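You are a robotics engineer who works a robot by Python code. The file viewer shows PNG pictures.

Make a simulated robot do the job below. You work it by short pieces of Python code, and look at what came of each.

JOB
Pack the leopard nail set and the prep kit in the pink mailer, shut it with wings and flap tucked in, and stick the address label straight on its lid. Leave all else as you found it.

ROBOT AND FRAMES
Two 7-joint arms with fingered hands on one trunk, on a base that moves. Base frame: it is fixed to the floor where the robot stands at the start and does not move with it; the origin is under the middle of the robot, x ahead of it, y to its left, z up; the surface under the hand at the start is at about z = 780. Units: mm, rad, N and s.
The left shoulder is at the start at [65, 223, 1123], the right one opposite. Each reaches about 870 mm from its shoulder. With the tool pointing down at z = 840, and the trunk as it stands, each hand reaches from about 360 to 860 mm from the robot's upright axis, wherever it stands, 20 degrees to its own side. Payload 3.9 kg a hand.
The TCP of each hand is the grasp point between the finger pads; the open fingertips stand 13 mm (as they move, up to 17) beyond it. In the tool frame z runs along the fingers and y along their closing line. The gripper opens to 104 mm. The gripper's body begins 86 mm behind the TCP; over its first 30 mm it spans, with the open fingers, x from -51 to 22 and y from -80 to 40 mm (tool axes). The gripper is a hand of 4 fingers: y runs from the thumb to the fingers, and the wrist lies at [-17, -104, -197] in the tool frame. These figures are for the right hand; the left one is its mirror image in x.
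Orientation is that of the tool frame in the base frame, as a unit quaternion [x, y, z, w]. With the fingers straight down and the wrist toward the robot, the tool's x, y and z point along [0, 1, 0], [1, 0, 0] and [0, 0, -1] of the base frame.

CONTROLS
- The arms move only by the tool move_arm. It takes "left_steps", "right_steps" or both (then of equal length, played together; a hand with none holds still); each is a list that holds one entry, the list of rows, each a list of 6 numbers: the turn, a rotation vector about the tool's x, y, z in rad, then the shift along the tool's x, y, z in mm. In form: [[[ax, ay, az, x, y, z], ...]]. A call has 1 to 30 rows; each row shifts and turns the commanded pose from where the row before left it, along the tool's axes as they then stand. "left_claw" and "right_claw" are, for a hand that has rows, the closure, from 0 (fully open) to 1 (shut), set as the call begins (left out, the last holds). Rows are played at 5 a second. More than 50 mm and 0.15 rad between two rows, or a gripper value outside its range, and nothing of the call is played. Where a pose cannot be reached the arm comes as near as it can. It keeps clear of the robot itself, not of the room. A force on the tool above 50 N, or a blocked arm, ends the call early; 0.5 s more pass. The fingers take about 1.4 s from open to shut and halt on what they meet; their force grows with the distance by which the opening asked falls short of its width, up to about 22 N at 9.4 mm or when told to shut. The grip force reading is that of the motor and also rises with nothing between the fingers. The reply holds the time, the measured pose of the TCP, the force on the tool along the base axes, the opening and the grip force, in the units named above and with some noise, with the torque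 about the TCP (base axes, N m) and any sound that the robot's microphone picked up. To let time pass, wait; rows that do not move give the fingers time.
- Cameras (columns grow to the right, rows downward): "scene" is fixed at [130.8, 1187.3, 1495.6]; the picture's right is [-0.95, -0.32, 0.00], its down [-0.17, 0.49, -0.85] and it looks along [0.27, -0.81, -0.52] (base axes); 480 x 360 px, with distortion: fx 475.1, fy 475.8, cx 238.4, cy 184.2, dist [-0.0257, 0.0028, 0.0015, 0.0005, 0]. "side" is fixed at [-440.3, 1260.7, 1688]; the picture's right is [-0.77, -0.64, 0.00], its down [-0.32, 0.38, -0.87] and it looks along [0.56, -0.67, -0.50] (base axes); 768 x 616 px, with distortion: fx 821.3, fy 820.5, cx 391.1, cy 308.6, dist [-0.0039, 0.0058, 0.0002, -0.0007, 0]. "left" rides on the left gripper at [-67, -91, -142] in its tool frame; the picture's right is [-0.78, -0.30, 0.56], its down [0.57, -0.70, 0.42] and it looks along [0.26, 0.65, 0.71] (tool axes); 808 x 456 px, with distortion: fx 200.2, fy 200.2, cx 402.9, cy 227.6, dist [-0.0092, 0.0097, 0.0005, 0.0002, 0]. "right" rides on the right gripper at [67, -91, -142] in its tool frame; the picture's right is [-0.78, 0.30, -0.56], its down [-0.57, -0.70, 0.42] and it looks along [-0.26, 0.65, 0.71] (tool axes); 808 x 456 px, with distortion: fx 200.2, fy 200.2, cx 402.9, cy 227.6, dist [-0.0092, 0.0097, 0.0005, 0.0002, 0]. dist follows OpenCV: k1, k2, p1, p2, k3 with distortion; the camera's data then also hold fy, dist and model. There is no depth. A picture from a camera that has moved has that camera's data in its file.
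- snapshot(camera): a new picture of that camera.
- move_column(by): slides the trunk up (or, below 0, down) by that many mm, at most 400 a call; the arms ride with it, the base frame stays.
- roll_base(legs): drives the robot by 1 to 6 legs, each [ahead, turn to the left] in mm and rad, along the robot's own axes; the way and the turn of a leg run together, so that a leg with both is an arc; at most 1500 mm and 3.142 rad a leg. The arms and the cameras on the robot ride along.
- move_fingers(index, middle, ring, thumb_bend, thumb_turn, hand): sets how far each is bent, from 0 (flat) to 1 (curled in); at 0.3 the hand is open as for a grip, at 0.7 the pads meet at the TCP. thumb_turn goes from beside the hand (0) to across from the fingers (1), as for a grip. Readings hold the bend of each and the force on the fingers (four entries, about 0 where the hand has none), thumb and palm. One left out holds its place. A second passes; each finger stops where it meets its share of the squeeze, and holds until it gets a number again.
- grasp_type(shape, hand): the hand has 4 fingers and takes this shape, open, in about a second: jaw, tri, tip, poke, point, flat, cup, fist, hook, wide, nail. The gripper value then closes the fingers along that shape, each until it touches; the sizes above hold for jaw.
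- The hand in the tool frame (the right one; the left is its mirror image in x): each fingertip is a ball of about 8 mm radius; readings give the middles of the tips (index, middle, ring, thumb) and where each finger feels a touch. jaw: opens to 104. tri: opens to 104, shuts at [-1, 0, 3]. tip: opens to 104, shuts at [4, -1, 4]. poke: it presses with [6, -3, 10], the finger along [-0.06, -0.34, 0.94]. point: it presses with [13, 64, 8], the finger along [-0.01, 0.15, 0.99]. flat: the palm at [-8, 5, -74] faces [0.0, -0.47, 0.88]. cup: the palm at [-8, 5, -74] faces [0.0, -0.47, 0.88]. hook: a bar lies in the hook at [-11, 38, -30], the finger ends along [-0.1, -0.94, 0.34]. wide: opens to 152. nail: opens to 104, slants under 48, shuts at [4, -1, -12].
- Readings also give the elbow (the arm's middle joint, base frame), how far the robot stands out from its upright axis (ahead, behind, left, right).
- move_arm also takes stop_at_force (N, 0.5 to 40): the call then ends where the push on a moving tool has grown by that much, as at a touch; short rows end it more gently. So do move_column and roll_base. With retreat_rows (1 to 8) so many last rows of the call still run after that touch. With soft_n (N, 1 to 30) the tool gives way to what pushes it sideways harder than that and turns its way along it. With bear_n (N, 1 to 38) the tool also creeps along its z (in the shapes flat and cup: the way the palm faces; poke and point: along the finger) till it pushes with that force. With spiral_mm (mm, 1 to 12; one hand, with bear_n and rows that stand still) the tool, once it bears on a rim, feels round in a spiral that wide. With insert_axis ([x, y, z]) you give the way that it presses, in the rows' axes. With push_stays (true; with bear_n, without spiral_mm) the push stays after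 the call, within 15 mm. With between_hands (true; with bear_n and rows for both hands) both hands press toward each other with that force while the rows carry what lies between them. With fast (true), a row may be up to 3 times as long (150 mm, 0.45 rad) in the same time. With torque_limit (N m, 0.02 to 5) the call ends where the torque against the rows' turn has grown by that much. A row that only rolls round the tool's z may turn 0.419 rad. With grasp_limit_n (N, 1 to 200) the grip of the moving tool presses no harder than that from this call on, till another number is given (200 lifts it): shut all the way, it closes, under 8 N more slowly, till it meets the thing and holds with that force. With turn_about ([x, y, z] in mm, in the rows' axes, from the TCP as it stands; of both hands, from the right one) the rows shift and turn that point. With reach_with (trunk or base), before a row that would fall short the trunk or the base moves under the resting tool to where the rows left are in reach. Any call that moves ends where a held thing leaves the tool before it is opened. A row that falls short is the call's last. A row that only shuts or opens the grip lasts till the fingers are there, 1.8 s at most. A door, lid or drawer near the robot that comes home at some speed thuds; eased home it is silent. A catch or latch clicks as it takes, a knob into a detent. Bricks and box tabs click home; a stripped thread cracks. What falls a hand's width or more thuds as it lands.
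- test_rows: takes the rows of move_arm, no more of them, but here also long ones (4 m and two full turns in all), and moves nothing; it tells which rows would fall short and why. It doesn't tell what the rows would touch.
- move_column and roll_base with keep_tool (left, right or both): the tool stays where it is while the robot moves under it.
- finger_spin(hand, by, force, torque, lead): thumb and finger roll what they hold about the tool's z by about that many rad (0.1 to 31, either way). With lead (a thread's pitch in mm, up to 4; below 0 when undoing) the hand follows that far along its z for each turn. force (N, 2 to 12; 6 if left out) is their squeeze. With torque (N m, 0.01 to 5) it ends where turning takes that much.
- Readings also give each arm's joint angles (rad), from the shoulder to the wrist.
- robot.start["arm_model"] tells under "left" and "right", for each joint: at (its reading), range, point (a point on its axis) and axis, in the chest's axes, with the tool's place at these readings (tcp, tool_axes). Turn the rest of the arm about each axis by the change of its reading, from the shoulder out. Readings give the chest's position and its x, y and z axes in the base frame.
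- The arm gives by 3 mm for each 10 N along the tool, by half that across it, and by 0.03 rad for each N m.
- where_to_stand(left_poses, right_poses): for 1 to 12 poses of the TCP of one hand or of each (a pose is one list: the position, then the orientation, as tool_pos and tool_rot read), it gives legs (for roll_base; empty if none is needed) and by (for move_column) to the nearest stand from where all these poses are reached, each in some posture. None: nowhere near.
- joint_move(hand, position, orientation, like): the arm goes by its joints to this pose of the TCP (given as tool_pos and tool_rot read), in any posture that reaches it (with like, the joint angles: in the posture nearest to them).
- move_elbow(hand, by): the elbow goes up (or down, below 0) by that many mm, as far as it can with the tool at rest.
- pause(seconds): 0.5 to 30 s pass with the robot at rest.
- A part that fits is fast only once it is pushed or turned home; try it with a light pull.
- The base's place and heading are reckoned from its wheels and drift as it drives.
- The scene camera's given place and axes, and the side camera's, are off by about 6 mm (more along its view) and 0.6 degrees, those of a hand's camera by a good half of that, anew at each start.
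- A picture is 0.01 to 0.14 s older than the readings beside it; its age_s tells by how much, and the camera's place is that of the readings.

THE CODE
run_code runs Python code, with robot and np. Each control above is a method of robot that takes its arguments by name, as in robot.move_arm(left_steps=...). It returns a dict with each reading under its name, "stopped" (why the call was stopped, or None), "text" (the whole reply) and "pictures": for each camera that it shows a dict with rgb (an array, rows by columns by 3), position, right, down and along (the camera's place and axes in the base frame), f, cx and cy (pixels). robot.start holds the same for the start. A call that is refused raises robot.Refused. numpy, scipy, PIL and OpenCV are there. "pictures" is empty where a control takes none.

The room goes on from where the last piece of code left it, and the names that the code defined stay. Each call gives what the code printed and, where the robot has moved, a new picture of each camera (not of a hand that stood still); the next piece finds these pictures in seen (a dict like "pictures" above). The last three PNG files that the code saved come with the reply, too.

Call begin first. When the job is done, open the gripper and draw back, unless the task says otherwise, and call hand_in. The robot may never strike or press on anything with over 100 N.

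Request:
begin()

```text
The code runs in /workdir/runs/start0.
time_s: 0.0
left_tool_pos: [406.9, 450.8, 1020.0]
left_tool_rot: [0.707, 0.707, 0.0, 0.001]
left_force: [-0.5, 0.2, 0.4]
left_wrist_torque: [-0.01, 0.04, -0.01]
left_grip_width: 104.0
left_grasp_force: 0.0
left_shape: jaw
left_bend: [0.3, 0.3, 0.3, 0.3, 0.98]
left_finger forces: [0.0, 0.0, 0.0, 0.0, 0.1, 0.0]
left_fingertips: [[-11.7, 58.5, 3.3], [10.6, 60.5, 3.9], [33.9, 59.7, -0.1], [-0.4, -60.2, 0.8]]
left_joint angles: [-0.222, 0.979, 0.768, 2.353, 1.223, -1.696, 0.276]
left_elbow: [41.7, 472.8, 975.6]
right_tool_pos: [510.0, 79.5, 1017.5]
right_tool_rot: [0.707, 0.707, 0.001, 0.0]
right_force: [0.3, -1.0, 1.0]
right_wrist_torque: [-0.01, 0.0, 0.01]
right_grip_width: 103.6
right_grasp_force: 0.0
right_shape: jaw
right_bend: [0.3, 0.3, 0.3, 0.3, 0.98]
right_finger forces: [0.0, 0.1, 0.1, 0.1, 0.0, 0.0]
right_fingertips: [[11.8, 59.1, 3.1], [-11.0, 60.3, 3.7], [-35.2, 59.1, 0.4], [0.6, -59.7, 1.1]]
right_joint angles: [1.663, 0.66, -1.164, 1.698, -1.998, 1.571, -1.78]
right_elbow: [368.8, -279.3, 1200.5]
trunk travel left (down, up): [-575.0, 365.0]
robot x, y, heading: [1.1, 0.2, 0.002]
stands out: [587.0, 235.0, 546.0, 337.0]
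chest position: [0.3, -0.1, 1122.8]
chest axes: [[1.0, 0.0, -0.0001], [0.0, 1.0, -0.0002], [0.0001, 0.0002, 1.0]]
at 0 s; pictures: scene, right, left, side
```

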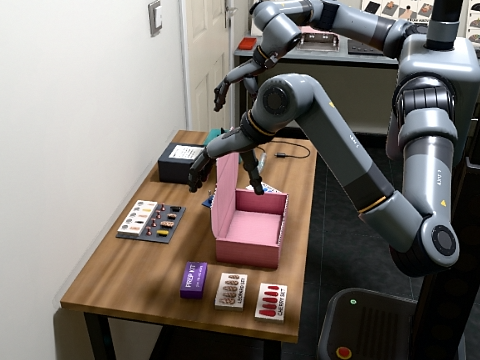

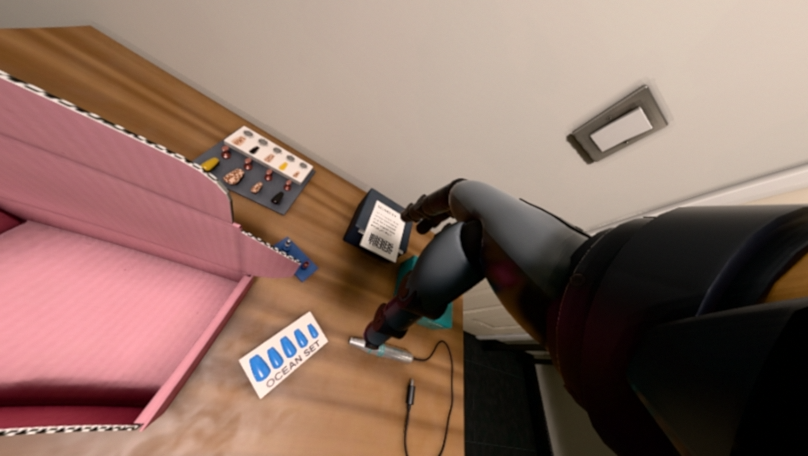

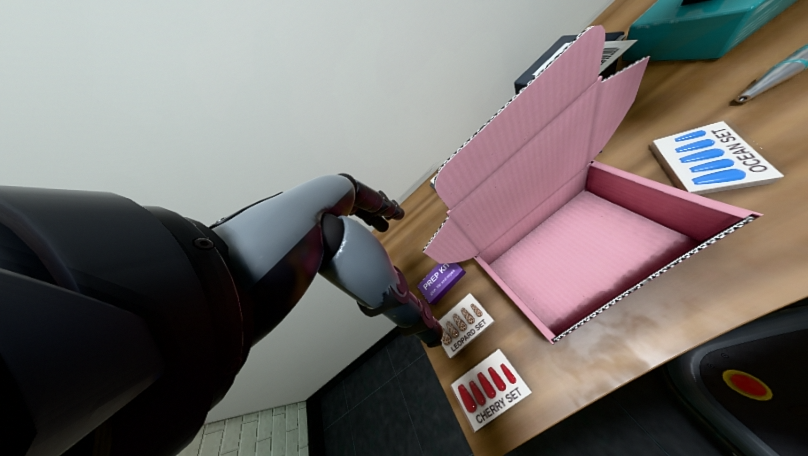

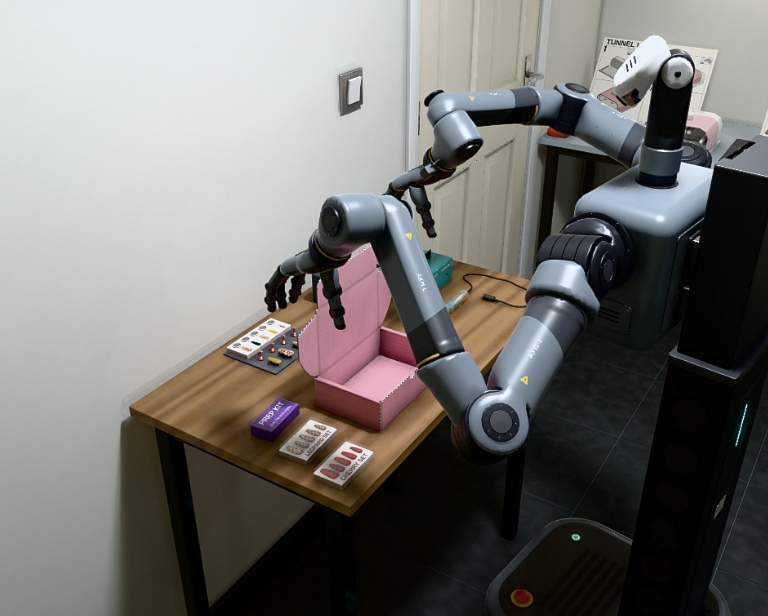

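```python
import numpy as np, cv2, json
from PIL import Image
from scipy.spatial.transform import Rotation as R
s=robot.start
print(s.keys())
for k,p in s['pictures'].items():
    print(k,{a:(b if a!='rgb' else b.shape) for a,b in p.items()})
print(s['arm_model'])
def crop(p,x0,y0,x1,y1,sc,name):
    im=Image.fromarray(p['rgb']).crop((x0,y0,x1,y1)).resize((int((x1-x0)*sc),int((y1-y0)*sc)),Image.LANCZOS); im.save(name)
P0=s['pictures']
crop(P0['scene'],50,110,330,350,4,'a.png')
crop(P0['side'],180,220,540,520,3.5,'b.png')
crop(P0['right'],180,100,480,420,3.5,'c.png')
```

```text
dict_keys(['stopped', 'text', 'time_s', 'left_tool_pos', 'left_tool_rot', 'left_force', 'left_wrist_torque', 'left_grip_width', 'left_grasp_force', 'left_shape', 'left_bend', 'left_finger forces', 'left_fingertips', 'left_joint angles', 'left_elbow', 'right_tool_pos', 'right_tool_rot', 'right_force', 'right_wrist_torque', 'right_grip_width', 'right_grasp_force', 'right_shape', 'right_bend', 'right_finger forces', 'right_fingertips', 'right_joint angles', 'right_elbow', 'trunk travel left (down, up)', 'robot x, y, heading', 'stands out', 'chest position', 'chest axes', 'pictures', 'arm_model'])
scene {'position': array([ 130.8, 1187.3, 1495.6]), 'right': array([-0.9471, -0.321 ,  0.    ]), 'down': array([-0.1677,  0.4949, -0.8526]), 'along': array([ 0.2737, -0.8075, -0.5225]), 'f': 475.1, 'cx': 238.4, 'cy': 184.2, 'fy': 475.8, 'dist': array([-0.0257,  0.0028,  0.0015,  0.0005,  0.    ]), 'model': 'radial', 'age_s': 0.088, 'rgb': (360, 480, 3)}
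right {'position': array([ 419.7,  146.6, 1159.7]), 'right': array([ 0.2966, -0.7751,  0.5579]), 'down': array([-0.7018, -0.5732, -0.4231]), 'along': array([ 0.6477, -0.266 , -0.7139]), 'f': 200.2, 'cx': 402.9, 'cy': 227.6, 'fy': 200.2, 'dist': array([-0.0092,  0.0097,  0.0005,  0.0002,  0.    ]), 'model': 'radial', 'age_s': 0.017, 'rgb': (456, 808, 3)}
left {'position': array([ 312.8,  384.4, 1161.2]), 'right': array([-0.2958, -0.7758, -0.5573]), 'down': array([-0.7005,  0.5729, -0.4256]), 'along': array([ 0.6495,  0.2645, -0.7129]), 'f': 200.2, 'cx': 402.9, 'cy': 227.6, 'fy': 200.2, 'dist': array([-0.0092,  0.0097,  0.0005,  0.0002,  0.    ]), 'model': 'radial', 'age_s': 0.029, 'rgb': (456, 808, 3)}
side {'position': array([-440.3, 1260.7, 1688. ]), 'right': array([-0.7676, -0.6409,  0.    ]), 'down': array([-0.3188,  0.3818, -0.8675]), 'along': array([ 0.556 , -0.666 , -0.4974]), 'f': 821.3, 'cx': 391.1, 'cy': 308.6, 'fy': 820.5, 'dist': array([-0.0039,  0.0058,  0.0002, -0.0007,  0.    ]), 'model': 'radial', 'age_s': 0.056, 'rgb': (616, 768, 3)}
{'left': {'at': [-0.22148, 0.97826, 0.76707, 2.35235, 1.22295, -1.69681, 0.27541], 'range': [[-1.15192, 2.96706], [-0.40143, 2.56563], [-2.56563, 2.56563], [0.03491, 2.51327], [-2.86234, 2.86234], [-2.00713, 2.00713], [-3.00197, 3.00197]], 'point': [[69.8, 153.4, 0.1], [65.3, 222.7, 0.6], [50.5, 294.2, -46.3], [39.7, 474.0, -143.2], [127.7, 471.2, -72.3], [300.2, 467.8, 94.1], [333.3, 467.9, 50.2]], 'axis': [[0.0, -0.9553, -0.2957], [0.9756, 0.0649, -0.2097], [0.1709, -0.824, 0.5401], [0.578, -0.3601, -0.7323], [-0.6868, 0.27, -0.6749], [-0.2173, -0.9623, -0.1639], [-0.6019, -0.0001, 0.7986]], 'slides': [False, False, False, False, False, False, False], 'tcp': [404.7, 451.1, -102.4], 'tool_axes': [[0.0, 1.0, 0.0002], [1.0, 0.0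, 0.0001], [0.0001, 0.0002, -1.0]]}, 'right': {'at': [1.664, 0.65991, -1.16483, 1.69768, -1.99805, 1.57132, -1.77971], 'range': [[-1.15192, 2.96706], [-0.40143, 2.56563], [-2.56563, 2.56563], [0.03491, 2.51327], [-2.86234, 2.86234], [-2.00713, 2.00713], [-3.00197, 3.00197]], 'point': [[69.8, -153.7, 0.1], [90.3, -216.6, 21.5], [171.1, -243.6, 37.8], [368.2, -278.3, 80.2], [414.9, -177.2, 100.0], [405.1, 62.3, 92.9], [438.2, 62.3, 48.9]], 'axis': [[0.0, -0.9554, 0.2954], [0.0933, -0.2941, -0.9512], [0.9318, -0.3108, 0.1875], [-0.2242, -0.0867, 0.9707], [0.1652, 0.9782, 0.1256], [-0.7812, 0.2075, -0.5887], [0.6019, 0.0003, -0.7986]], 'slides': [False, False, False, False, False, False, False], 'tcp': [509.5, 79.2, -103.7], 'tool_axes': [[-0.0001, 1.0, 0.0003], [1.0, 0.0001, 0.0001], [0.0001, 0.0003, -1.0]]}}
at 0 s; pictures: a.png, b.png, c.png
```

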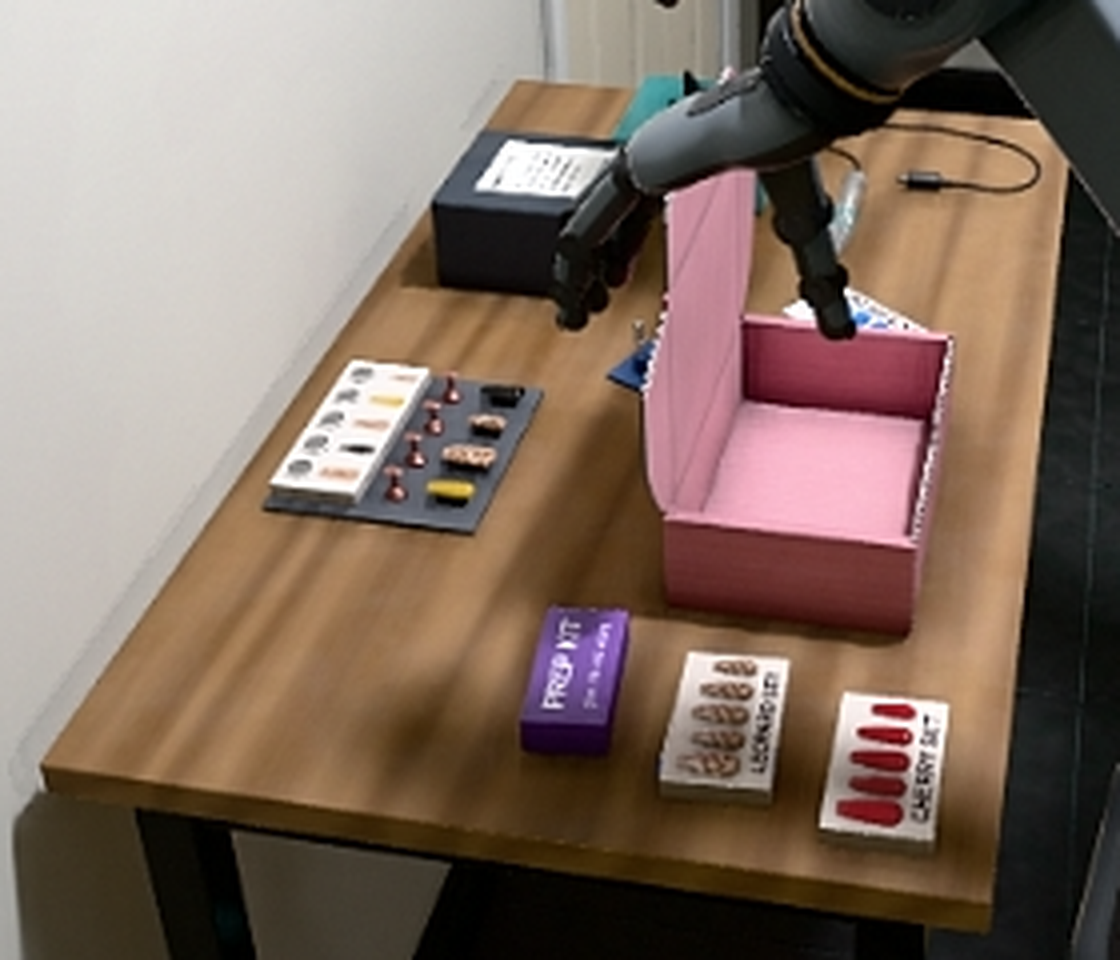

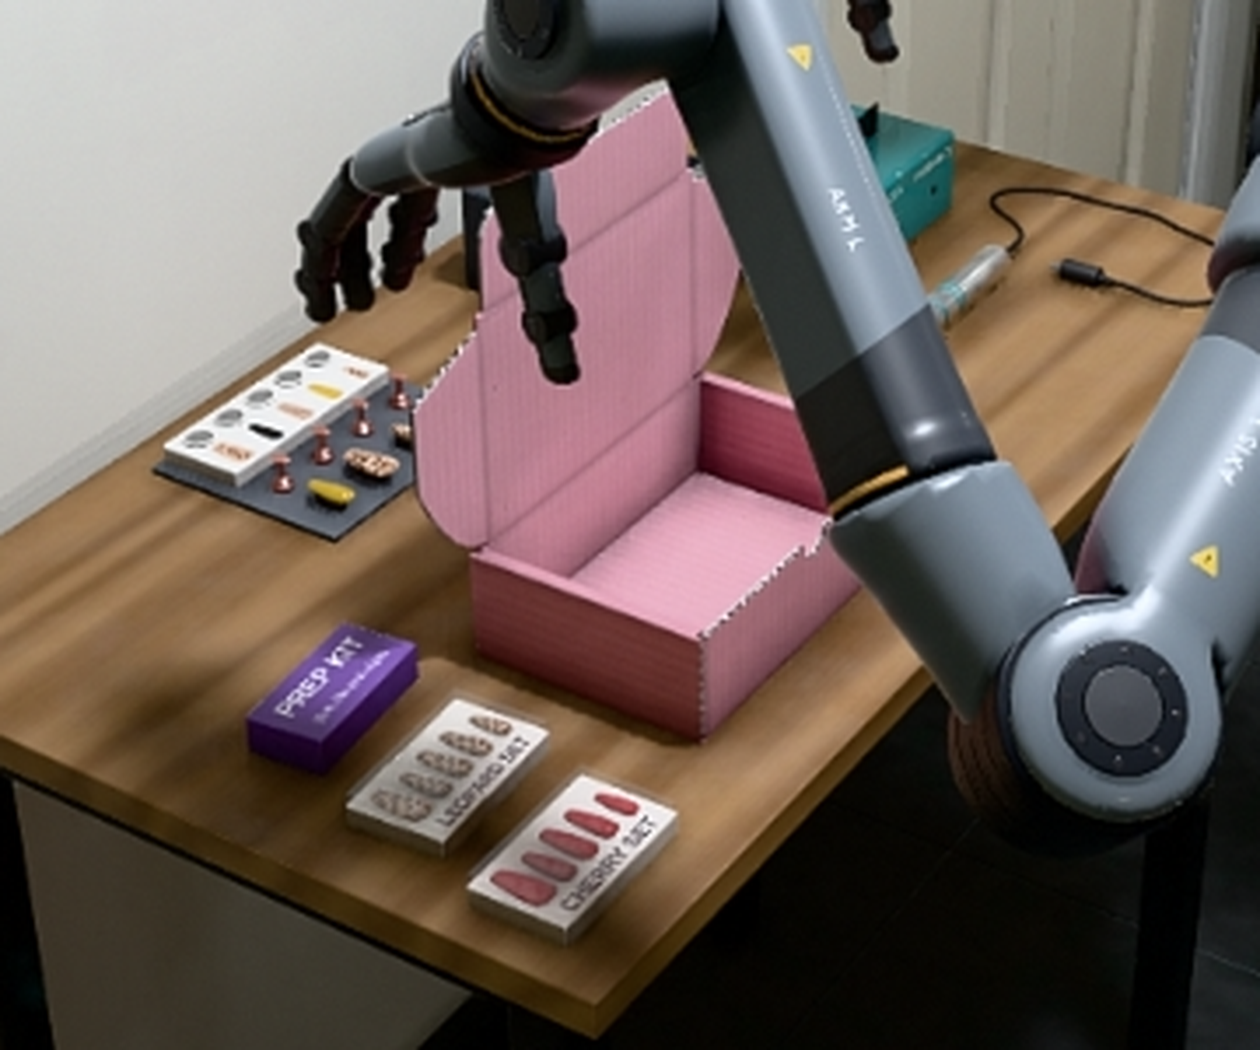

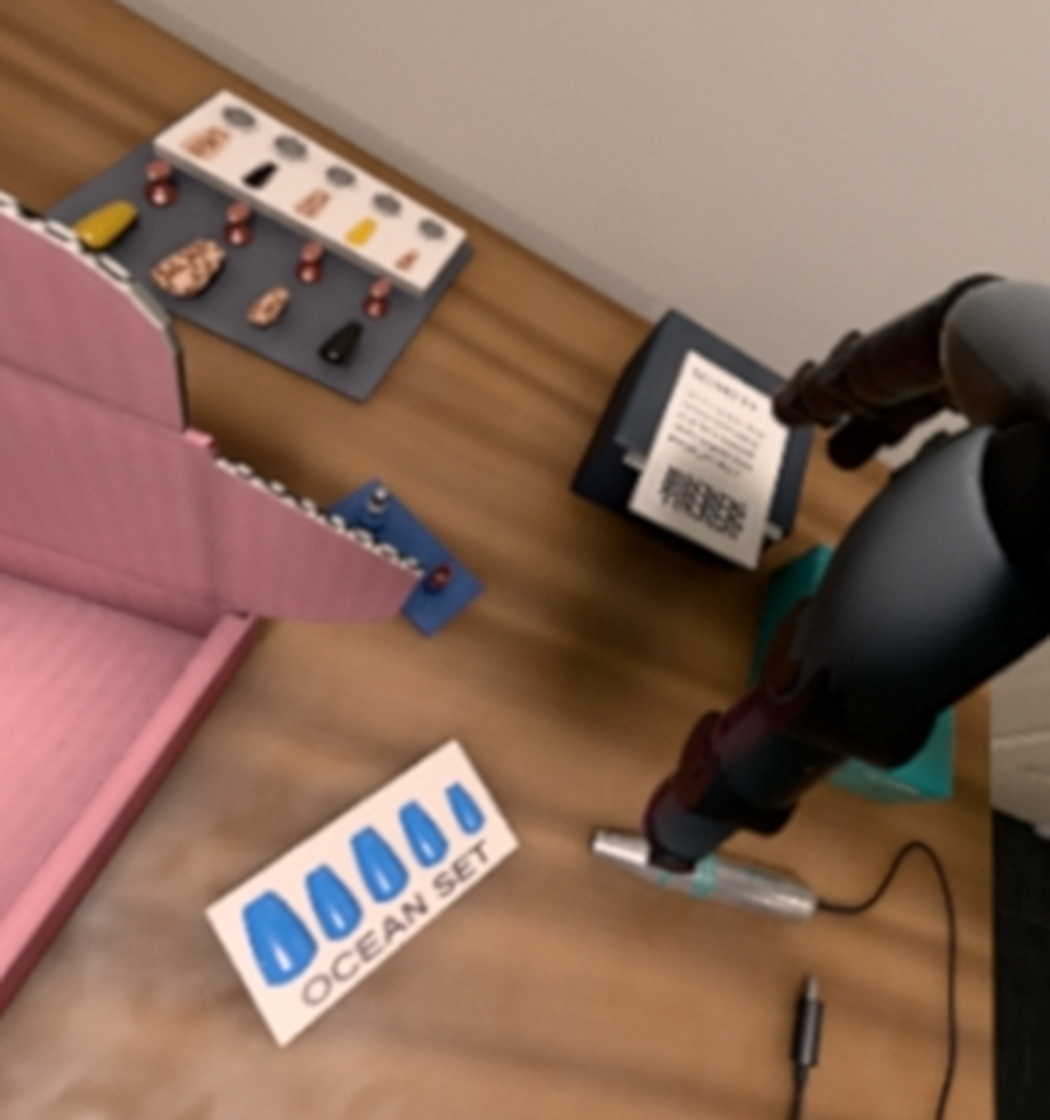

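```python
def ray(p,u,v):
    K=np.array([[p['f'],0,p['cx']],[0,p['fy'],p['cy']],[0,0,1]])
    n=cv2.undistortPointsIter(np.array([[[u,v]]],float),K,np.array(p['dist'],float),None,None,(cv2.TERM_CRITERIA_COUNT|cv2.TERM_CRITERIA_EPS,100,1e-9))[0,0]
    d=n[0]*np.array(p['right'])+n[1]*np.array(p['down'])+np.array(p['along'])
    return np.array(p['position'],float),d/np.linalg.norm(d)
def onz(p,u,v,z):
    o,d=ray(p,u,v); return o+d*(z-o[2])/d[2]
def tri(*obs):
    A=np.zeros((3,3));b=np.zeros(3);rs=[]
    for p,u,v in obs:
        o,d=ray(p,u,v);M=np.eye(3)-np.outer(d,d);A+=M;b+=M@o;rs.append((o,d))
    X=np.linalg.solve(A,b)
    return X.round(1),[round(float(np.linalg.norm(np.cross(X-o,d))),1) for o,d in rs]
def proj(p,X):
    X=np.atleast_2d(np.array(X,float))-p['position']
    c=np.stack([X@p['right'],X@p['down'],X@p['along']],1)
    K=np.array([[p['f'],0,p['cx']],[0,p['fy'],p['cy']],[0,0,1]])
    uv,_=cv2.projectPoints(c,np.zeros(3),np.zeros(3),K,np.array(p['dist'],float))
    return uv[:,0,:]
def gcrop(p,x0,y0,x1,y1,sc,name,step=20,pts=None,gamma=1.0):
    rgb=p['rgb']
    if gamma!=1: rgb=(255*(rgb/255.)**gamma).astype(np.uint8)
    im=np.array(Image.fromarray(rgb).crop((x0,y0,x1,y1)).resize((int((x1-x0)*sc),int((y1-y0)*sc)),Image.BICUBIC))
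    im=im.copy()
    for x in range(-(-x0//step)*step,x1,step):
        X=int((x-x0+0.5)*sc); cv2.line(im,(X,0),(X,8),(255,255,0),1); cv2.putText(im,str(x),(X-12,20),0,0.4,(255,255,0),1)
        for y in range(-(-y0//step)*step,y1,step):
            Y=int((y-y0+0.5)*sc); cv2.circle(im,(X,Y),1,(0,255,0),-1)
    for y in range(-(-y0//step)*step,y1,step):
        Y=int((y-y0+0.5)*sc); cv2.line(im,(0,Y),(8,Y),(255,255,0),1); cv2.putText(im,str(y),(10,Y+4),0,0.4,(255,255,0),1)
    if pts is not None:
        for uv in proj(p,pts):
            cv2.drawMarker(im,(int((uv[0]-x0+.5)*sc),int((uv[1]-y0+.5)*sc)),(0,255,255),cv2.MARKER_CROSS,10,1)
    Image.fromarray(im).save(name)
gcrop(P0['left'],400,10,790,360,3.2,'a.png')
gcrop(P0['left'],400,240,560,440,6,'b.png',step=10)
gcrop(P0['right'],0,50,340,456,2.8,'c.png')
```

```text
at 0 s; pictures: a.png, b.png, c.png
```

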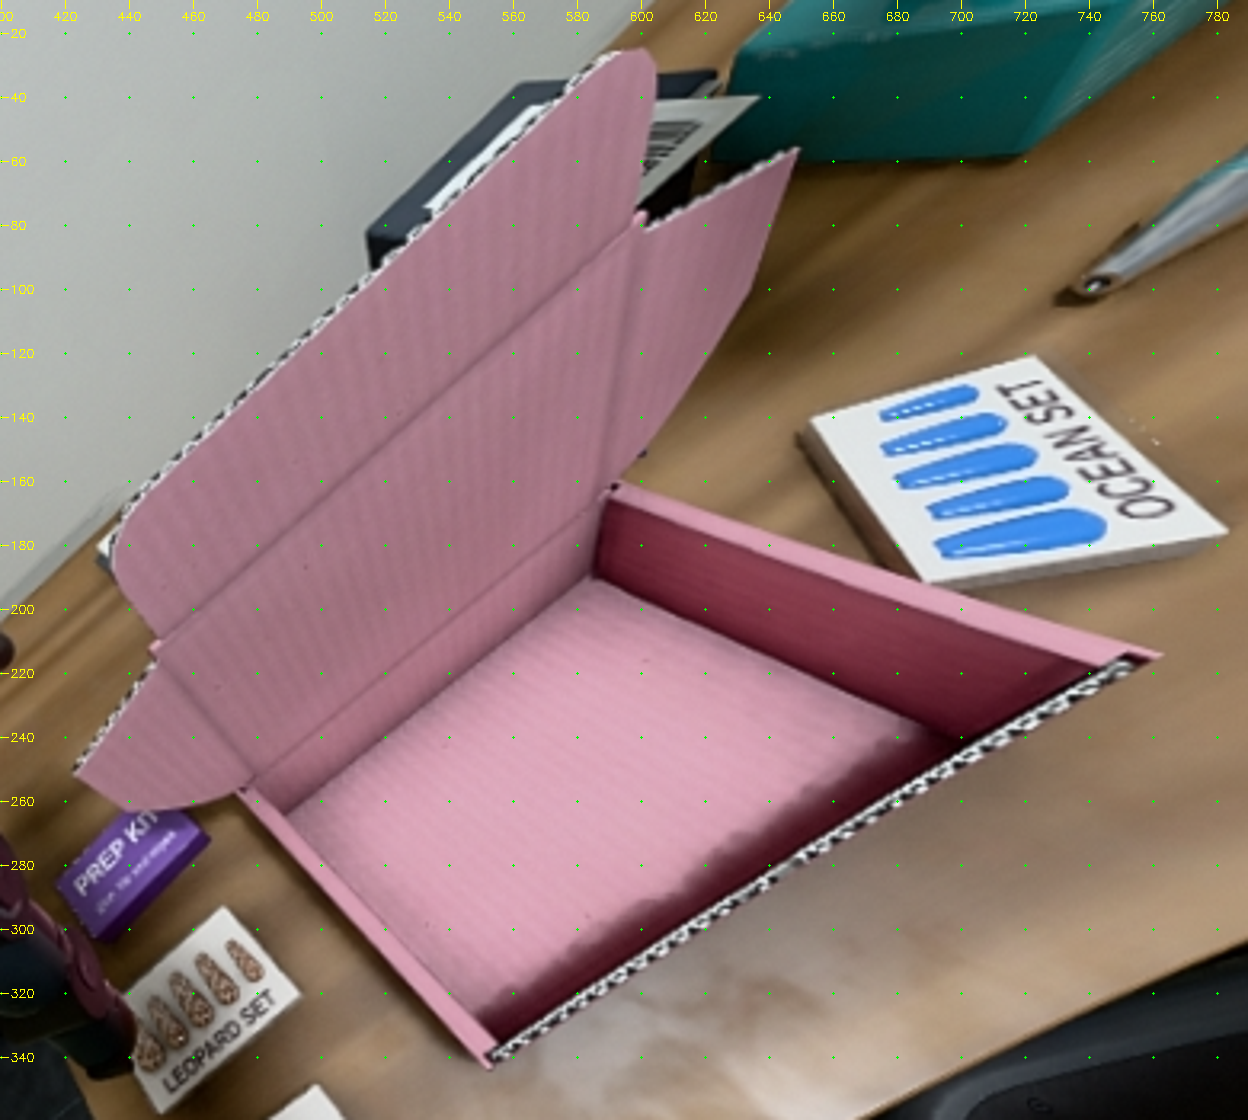

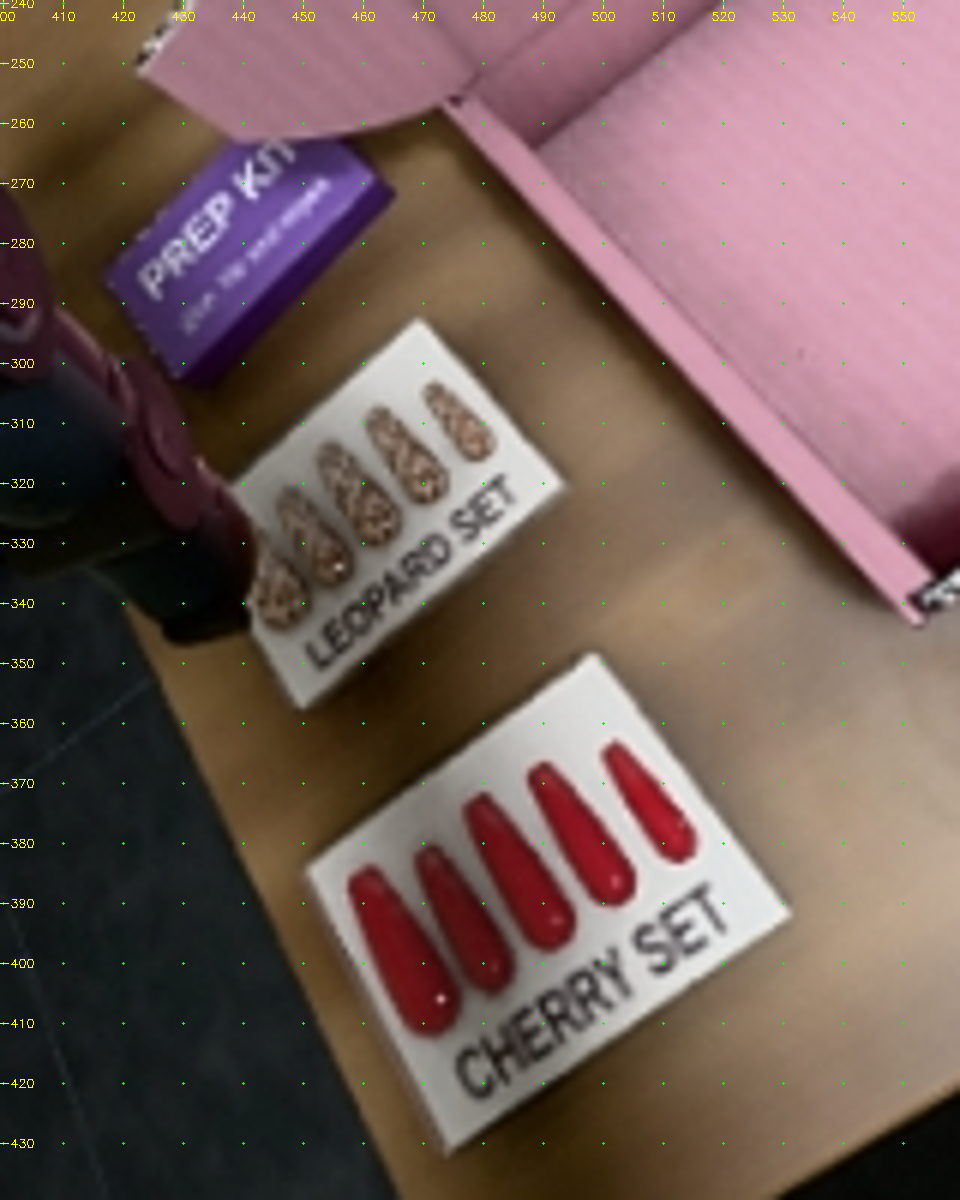

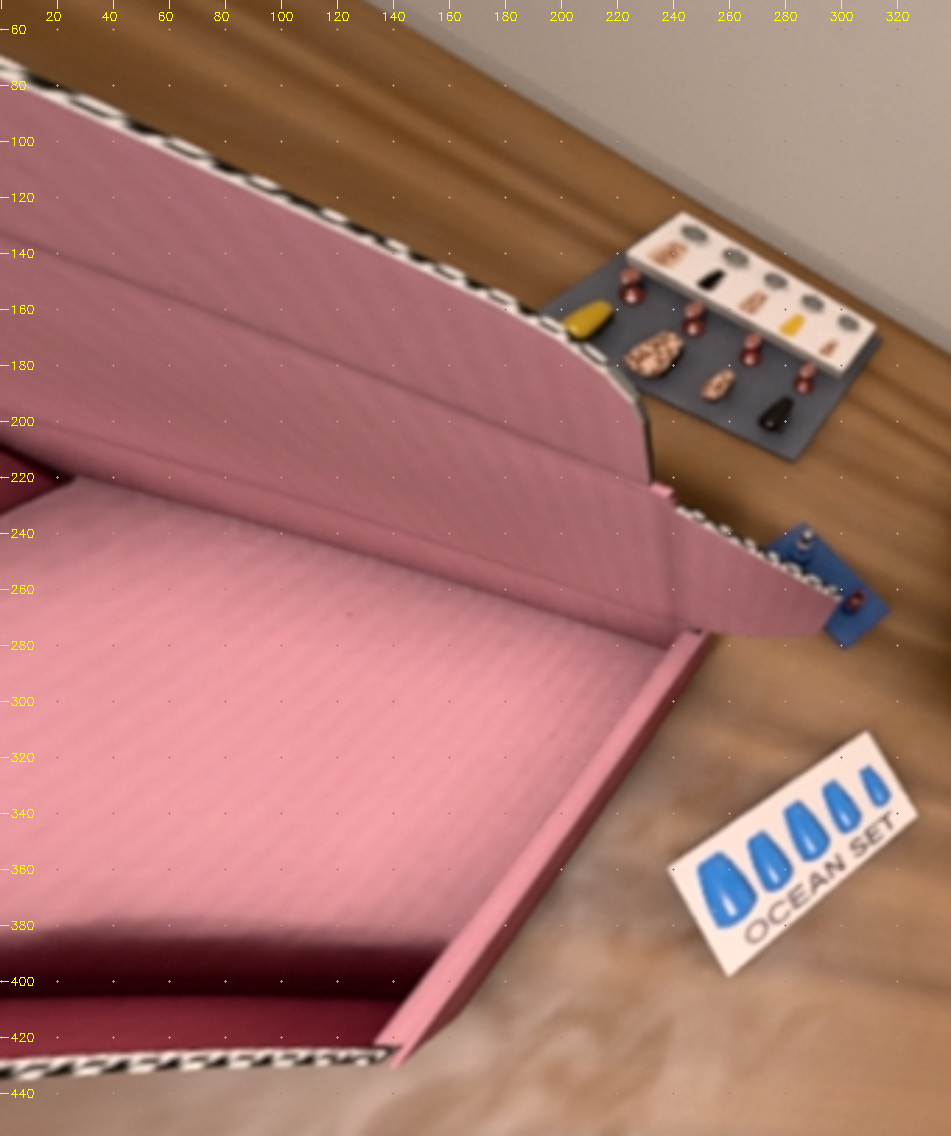

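```python
L,Rr,S,D=P0['left'],P0['right'],P0['scene'],P0['side']
def sd(x,y): return (D,180+x/3.5-0.5,220+y/3.5-0.5)
def sc(x,y): return (S,50+x/4-0.5,110+y/4-0.5)
print('box front right top',tri((L,762,214),(Rr,140.5,430)),tri((L,762,214),(Rr,140.5,430),sc(953,336)))
print('box back right top outer',tri((L,592,161),(Rr,252,275)))
print('box back right floor',tri((L,585,190),(Rr,238,281)))
print('box back left floor',tri((L,488.5,264),(Rr,27,220)))
print('box front left top',tri((L,552.5,343.5),sd(703,638),sc(914,546)))
print('box back left top',tri((L,473.5,257),sd(472,551),sc(665,516)))
print('box front left bottom',tri(sd(703,742),sc(910,634)))
print('lid tip right',tri((L,600,76),(Rr,239,224)))
print('wing tip right',tri((L,649,56),(Rr,300,263)))
print('wing tip left',tri((L,423,251),sd(415,405)))
print('lid tip left',tri((L,447,211),sd(478,315)))
print('ocean',tri((L,723,121),(Rr,327,341)),tri((L,652,140),(Rr,309,311)),tri((L,689,191),(Rr,238,360)),tri((L,783,176),(Rr,260,398)))
print('leopard',tri((L,469.3,292.5),sd(462,697),sc(688,651)),tri((L,494,320.5),sd(550,730),sc(790,659)),tri((L,450,357.5),sd(443,843),sc(772,793)))
print('prep',tri((L,417,285.5),sd(247,718),sc(520,720)),tri((L,428,302),sd(322,742),sc(610,727)),tri(sd(417,643),sc(630,610)),tri(sd(345,623),sc(549,606)))
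def rc(x,y): return (Rr,180+x/3.5-0.5,100+y/3.5-0.5)
print('label',tri(rc(755,568),(L,637,40)),tri(rc(691,351),sc(476,190)),tri(rc(795,405),sc(507,140)))
for q in [(691,351),(795,405),(755,568),(628,507)]: print(onz(*rc(*q),850))
print('table',tri(sd(600,1008),sc(992,905)),onz(*sc(44,765),780),onz(*sc(516,81),780))
```

```text
box front right top (array([349.9, 173.3, 845.8]), [0.2, 0.2]) (array([346.6, 171.8, 838.5]), [5.0, 2.5, 5.8])
box back right top outer (array([486.3, 193.9, 844.2]), [0.9, 0.9])
box back right floor (array([479.2, 208.4, 794.9]), [1.8, 1.8])
box back left floor (array([454.9, 396.9, 786.5]), [2.0, 2.0])
box front left top (array([314.3, 387.1, 838.6]), [4.1, 1.4, 3.9])
box back left top (array([452.4, 408.5, 842.1]), [5.1, 0.6, 5.0])
box front left bottom (array([308.7, 393.2, 780.8]), [0.6, 0.6])
lid tip right (array([484.4, 205.5, 979.8]), [0.2, 0.2])
wing tip right (array([490.7, 152.7, 954.1]), [0.2, 0.2])
wing tip left (array([447. , 447.8, 953.4]), [2.1, 2.1])
lid tip left (array([456.3, 394. , 977.7]), [3.1, 3.1])
ocean (array([462.8,  54.1, 795.5]), [0.3, 0.3]) (array([488.6, 102.7, 796.9]), [1.2, 1.2]) (array([405.6, 145.2, 795.3]), [0.7, 0.7]) (array([380.5,  96.7, 793.5]), [0.2, 0.2])
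leopard (array([423.1, 452. , 788. ]), [6.3, 2.5, 4.5]) (array([368.9, 440.7, 786.9]), [4.7, 0.4, 4.9]) (array([349.2, 535.7, 785.6]), [5.5, 1.0, 6.3])
prep (array([483.9, 539.3, 797.1]), [5.5, 0.6, 4.8]) (array([440.1, 529.4, 798. ]), [8.0, 0.7, 7.4]) (array([453.8, 449.6, 804.9]), [1.2, 1.2]) (array([499.1, 457.5, 801.3]), [0.9, 0.9])
label (array([613.8,  21.8, 857.5]), [0.8, 0.8]) (array([711.3, 111. , 852.6]), [4.9, 4.9]) (array([720.6,  39.6, 858.4]), [6.3, 6.3])
[720.57530589 110.11519595 850.        ]
[738.26121828  34.55895201 850.        ]
[617.76310465  18.46810554 850.        ]
[605.73919598  95.57534787 850.        ]
table (array([223.2, 564.1, 778.2]), [0.3, 0.3]) [706.43704321 634.9719979  780.        ] [ 825.70685778 -200.35833748  780.        ]
at 0 s; pictures: none, as the robot has not moved
```

```python
st=dict(robot.start)
LOG=[]   # pictures with poses
def upd(r):
    global st
    st.update({k:v for k,v in r.items() if k!='pictures'})
    return r
def pose(h): return np.array(st[h+'_tool_pos'],float),R.from_quat(st[h+'_tool_rot'])
RD=R.from_matrix(np.array([[0,1,0],[1,0,0],[0,0,-1]]).T)
def Rz(d): return R.from_euler('z',d,degrees=True)
def down(yaw): return Rz(yaw)*RD
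def mkrows(p0,R0,way,step=25,astep=0.09,n=None):
    rows=[];p,Q=np.array(p0,float),R0
    for w in way:
        p1,Q1=np.array(w[0],float),(w[1] if w[1] is not None else Q)
        rv=(Q.inv()*Q1).as_rotvec()
        k=w[2] if len(w)>2 else (n or max(1,int(np.ceil(max(np.linalg.norm(p1-p)/step,np.linalg.norm(rv)/astep)))))
        pa,Qa=p.copy(),Q
        for i in range(1,k+1):
            pn=pa+(p1-pa)*i/k; Qn=Qa*R.from_rotvec(rv*i/k)
            rows.append([float(x) for x in list((Q.inv()*Qn).as_rotvec())+list(Q.inv().apply(pn-p))])
            p,Q=pn,Qn
    return rows
def rep(hs=('left','right'),extra=False):
    for h in hs:
        p,Q=pose(h)
        print(h,'pos',p,'z',Q.apply([0,0,1]).round(2),'y',Q.apply([0,1,0]).round(2),'F',st[h+'_force'],'w',st[h+'_grip_width'],'g',st[h+'_grasp_force'],'ff',st[h+'_finger forces'])
        if extra: print('   tips',st[h+'_fingertips'],'bend',st[h+'_bend'],'q',st[h+'_joint angles'],'elbow',st[h+'_elbow'])
    if st.get('stopped'): print('STOPPED',st['stopped'])
def notes(r):
    keys=[k for k in r if k not in ('text','pictures')]
    for l in r['text'].split('\n'):
        if l.split(':')[0] not in robot.start and l.strip(): print('   >',l)
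def go(h,way,step=25,astep=0.09,claw=None,quiet=False,**kw):
    if not isinstance(way,list): way=[way]
    rows=mkrows(*pose(h),way,step,astep)
    for i in range(0,len(rows),30):
        a={h+'_steps':[rows[i:i+30]]}
        if claw is not None: a[h+'_claw']=claw
        r=upd(robot.move_arm(**a,**kw))
        if not quiet: notes(r)
        if r['stopped']: break
    if not quiet: rep([h])
    return r
def test(h,way,step=50,astep=0.15):
    if not isinstance(way,list): way=[way]
    rows=mkrows(*pose(h),way,n=1)
    r=robot.test_rows(**{h+'_steps':[rows]})
    print(r['text'])
def snap(c,tag=None):
    r=robot.snapshot(camera=c); p=r['pictures'][c]
    if 'left_tool_pos' in r: upd(r)
    if c in('left','right'):
        p=dict(p); p['tp'],p['tR']=pose(c); p['cam']=c
    LOG.append((tag,c,p)); return p
test('left',[((380,510,930),down(10))])
r=go('left',[((380,510,1020),down(10)),((380,510,900),down(10))])
print(r['text'])
p1=snap('left','L1')
gcrop(p1,300,60,700,400,3,'a.png')
```

```text
every row is in reach
left fingertips at the last pose, as now bent (base frame): [[438.0, 509.0, 927.0], [435.0, 532.0, 926.0], [431.0, 555.0, 930.0], [319.0, 500.0, 929.0]]
   > left joints allow a turn about the tool's z of: [3.491, -1.222]
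left pos [375.2 510.1 896.6] z [ 0.  0. -1.] y [0.99 0.17 0.  ] F [0.0, 0.0, 0.2] w 104.0 g 0.1 ff [0.0, 0.0, 0.1, 0.0, 0.0, 0.0]
time_s: 2.0
left_tool_pos: [375.2, 510.1, 896.6]
left_tool_rot: [0.644, 0.765, 0.002, -0.001]
left_force: [0.0, 0.0, 0.2]
left_wrist_torque: [0.02, 0.01, -0.02]
left_grip_width: 104.0
left_grasp_force: 0.1
left_shape: jaw
left_bend: [0.3, 0.3, 0.3, 0.3, 0.98]
left_finger forces: [0.0, 0.0, 0.1, 0.0, 0.0, 0.0]
left_fingertips: [[-11.7, 58.5, 3.3], [10.6, 60.5, 3.9], [33.9, 59.7, -0.1], [-0.4, -60.2, 0.8]]
left_joint angles: [-0.445, 0.7, 0.672, 2.323, 0.908, -1.461, 0.143]
left_elbow: [-28.5, 418.8, 926.9]
right_tool_pos: [510.0, 79.8, 1017.4]
right_tool_rot: [0.707, 0.707, 0.001, 0.0]
right_force: [0.8, -0.2, -0.4]
right_wrist_torque: [-0.03, 0.01, -0.03]
right_grip_width: 103.6
right_grasp_force: 0.2
right_shape: jaw
right_bend: [0.3, 0.3, 0.3, 0.3, 0.98]
right_finger forces: [0.0, 0.0, 0.1, 0.0, 0.0, 0.0]
right_fingertips: [[11.8, 59.1, 3.1], [-11.0, 60.3, 3.7], [-35.2, 59.1, 0.4], [0.6, -59.7, 1.1]]
right_joint angles: [1.663, 0.66, -1.166, 1.696, -1.998, 1.571, -1.78]
right_elbow: [368.8, -279.3, 1200.5]
left joints allow a turn about the tool's z of: [3.491, -1.222]
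trunk travel left (down, up): [-575.0, 365.0]
robot x, y, heading: [1.1, 0.2, 0.002]
stands out: [587.0, 235.0, 565.0, 337.0]
chest position: [0.1, 0.0, 1122.8]
chest axes: [[1.0, 0.0, 0.0], [0.0, 1.0, -0.0002], [0.0, 0.0002, 1.0]]
at 2 s; pictures: scene, left, side, a.png
```

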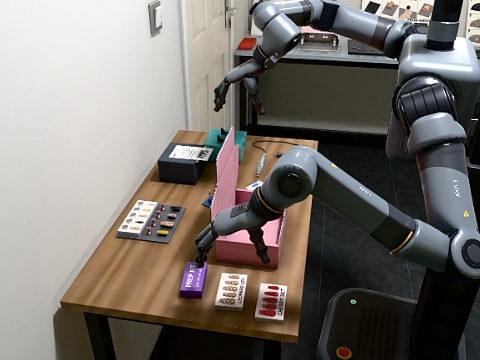

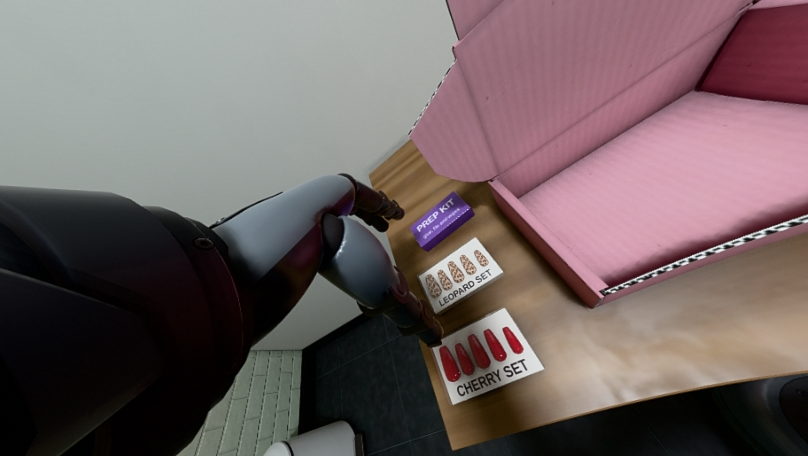

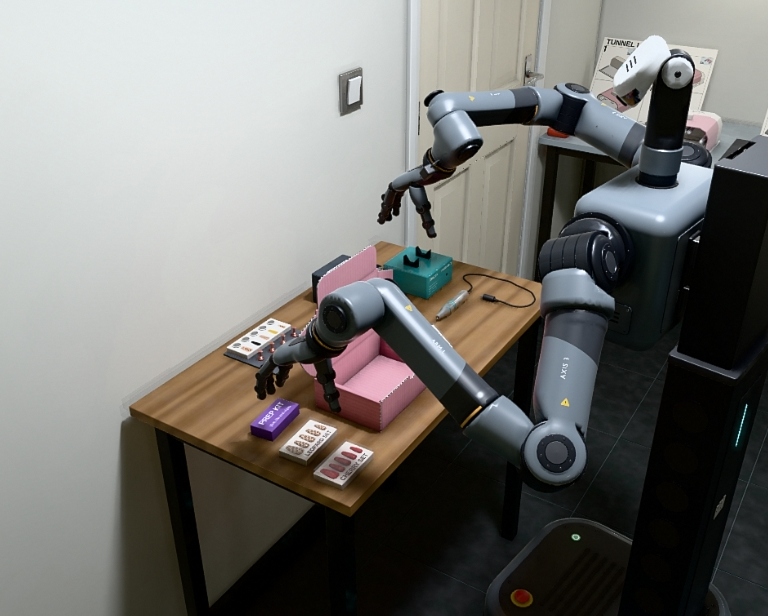

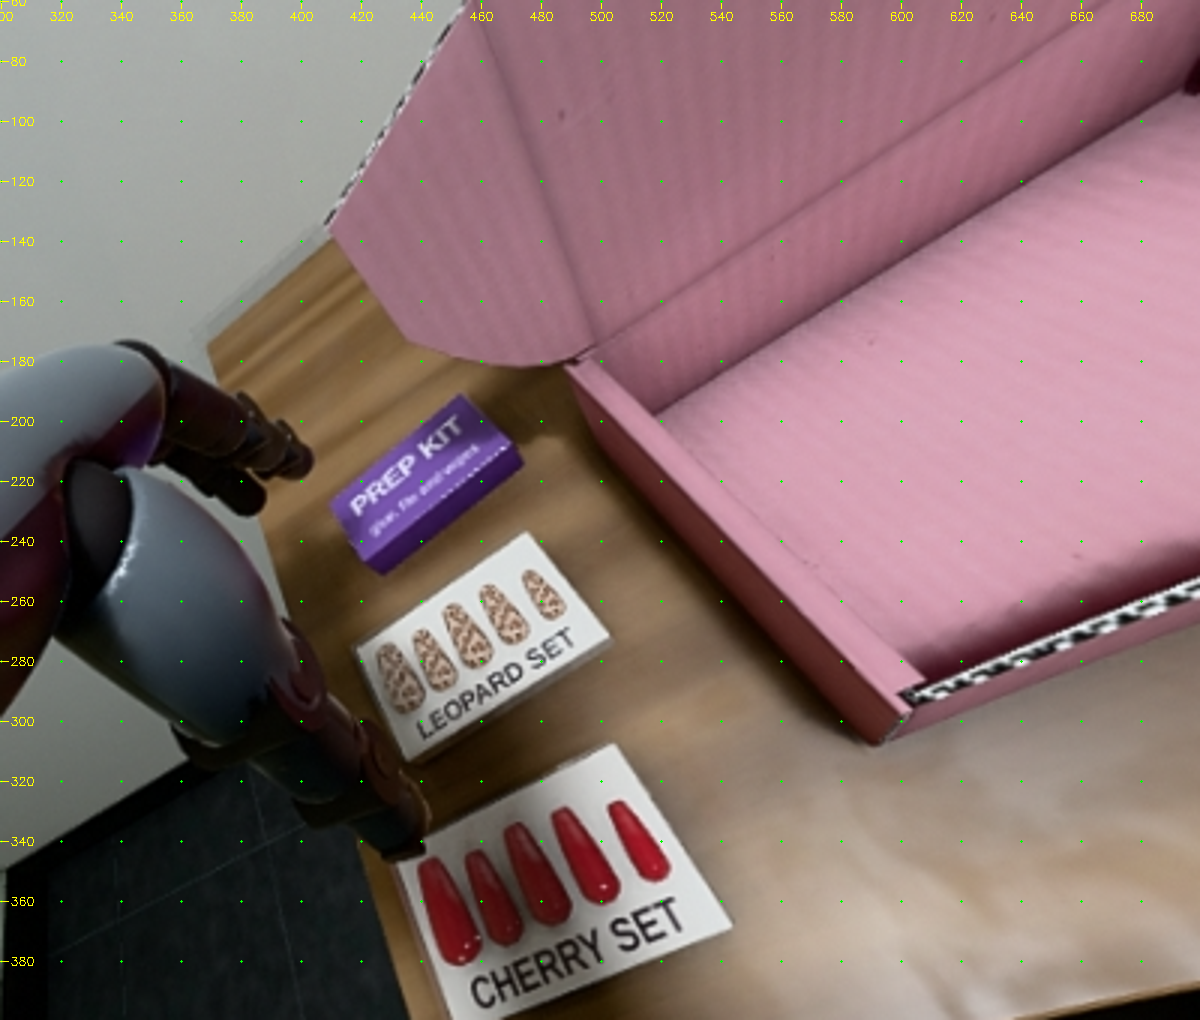

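```python
def camtcp(p,h):
    tp,tR=p['tp'],p['tR']
    return tR.inv().apply(p['position']-tp).round(1)
print(p1['tp'],p1['position'],camtcp(p1,'left'))
for i in range(3):
    r=upd(robot.pause(seconds=0.5)); rep(['left'])
r=go('left',[((470,560,880),down(10))])
for i in range(2):
    r=upd(robot.pause(seconds=0.5)); rep(['left'])
p2=snap('left','L2');print(p2['tp'],p2['position'],camtcp(p2,'left'))
gcrop(p2,380,130,680,456,3.6,'a.png',step=10)
gcrop(p1,400,180,560,400,5.5,'b.png',step=10)
```

```text
[375.2 510.1 896.6] [ 294.4  426.7 1038.1] [ -67.8  -93.6 -141.9]
left pos [375.1 510.  897. ] z [ 0.  0. -1.] y [0.99 0.17 0.  ] F [0.5, 0.5, 0.2] w 104.0 g 0.1 ff [0.1, 0.0, 0.0, 0.1, 0.0, 0.1]
left pos [375.2 510.2 896.7] z [ 0.  0. -1.] y [0.99 0.17 0.  ] F [-0.6, -0.4, -1.1] w 104.0 g 0.0 ff [0.0, 0.0, 0.0, 0.0, 0.1, 0.0]
left pos [375.2 510.2 896.7] z [ 0.  0. -1.] y [0.99 0.17 0.  ] F [0.5, 0.0, -0.1] w 104.0 g 0.2 ff [0.1, 0.0, 0.1, 0.0, 0.1, 0.0]
   > left joints allow a turn about the tool's z of: [3.142, -1.396]
left pos [473.9 561.  882. ] z [-0.01  0.   -1.  ] y [ 0.98  0.18 -0.01] F [-0.5, -0.8, 0.4] w 104.0 g 0.1 ff [0.1, 0.0, 0.0, 0.1, 0.1, 0.1]
left pos [473.9 561.1 881.9] z [-0.   -0.01 -1.  ] y [ 0.98  0.18 -0.  ] F [0.2, -0.1, 0.0] w 104.0 g 0.1 ff [0.0, 0.1, 0.0, 0.0, 0.0, 0.0]
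left pos [473.8 561.1 881.9] z [-0.   -0.01 -1.  ] y [ 0.98  0.18 -0.  ] F [0.3, 0.0, -0.3] w 104.0 g 0.0 ff [0.0, 0.0, 0.0, 0.0, 0.0, 0.0]
[473.8 561.1 881.9] [ 394.8  479.7 1024. ] [ -66.8  -92.7 -141.4]
at 6 s; pictures: scene, left, side, a.png, b.png
```

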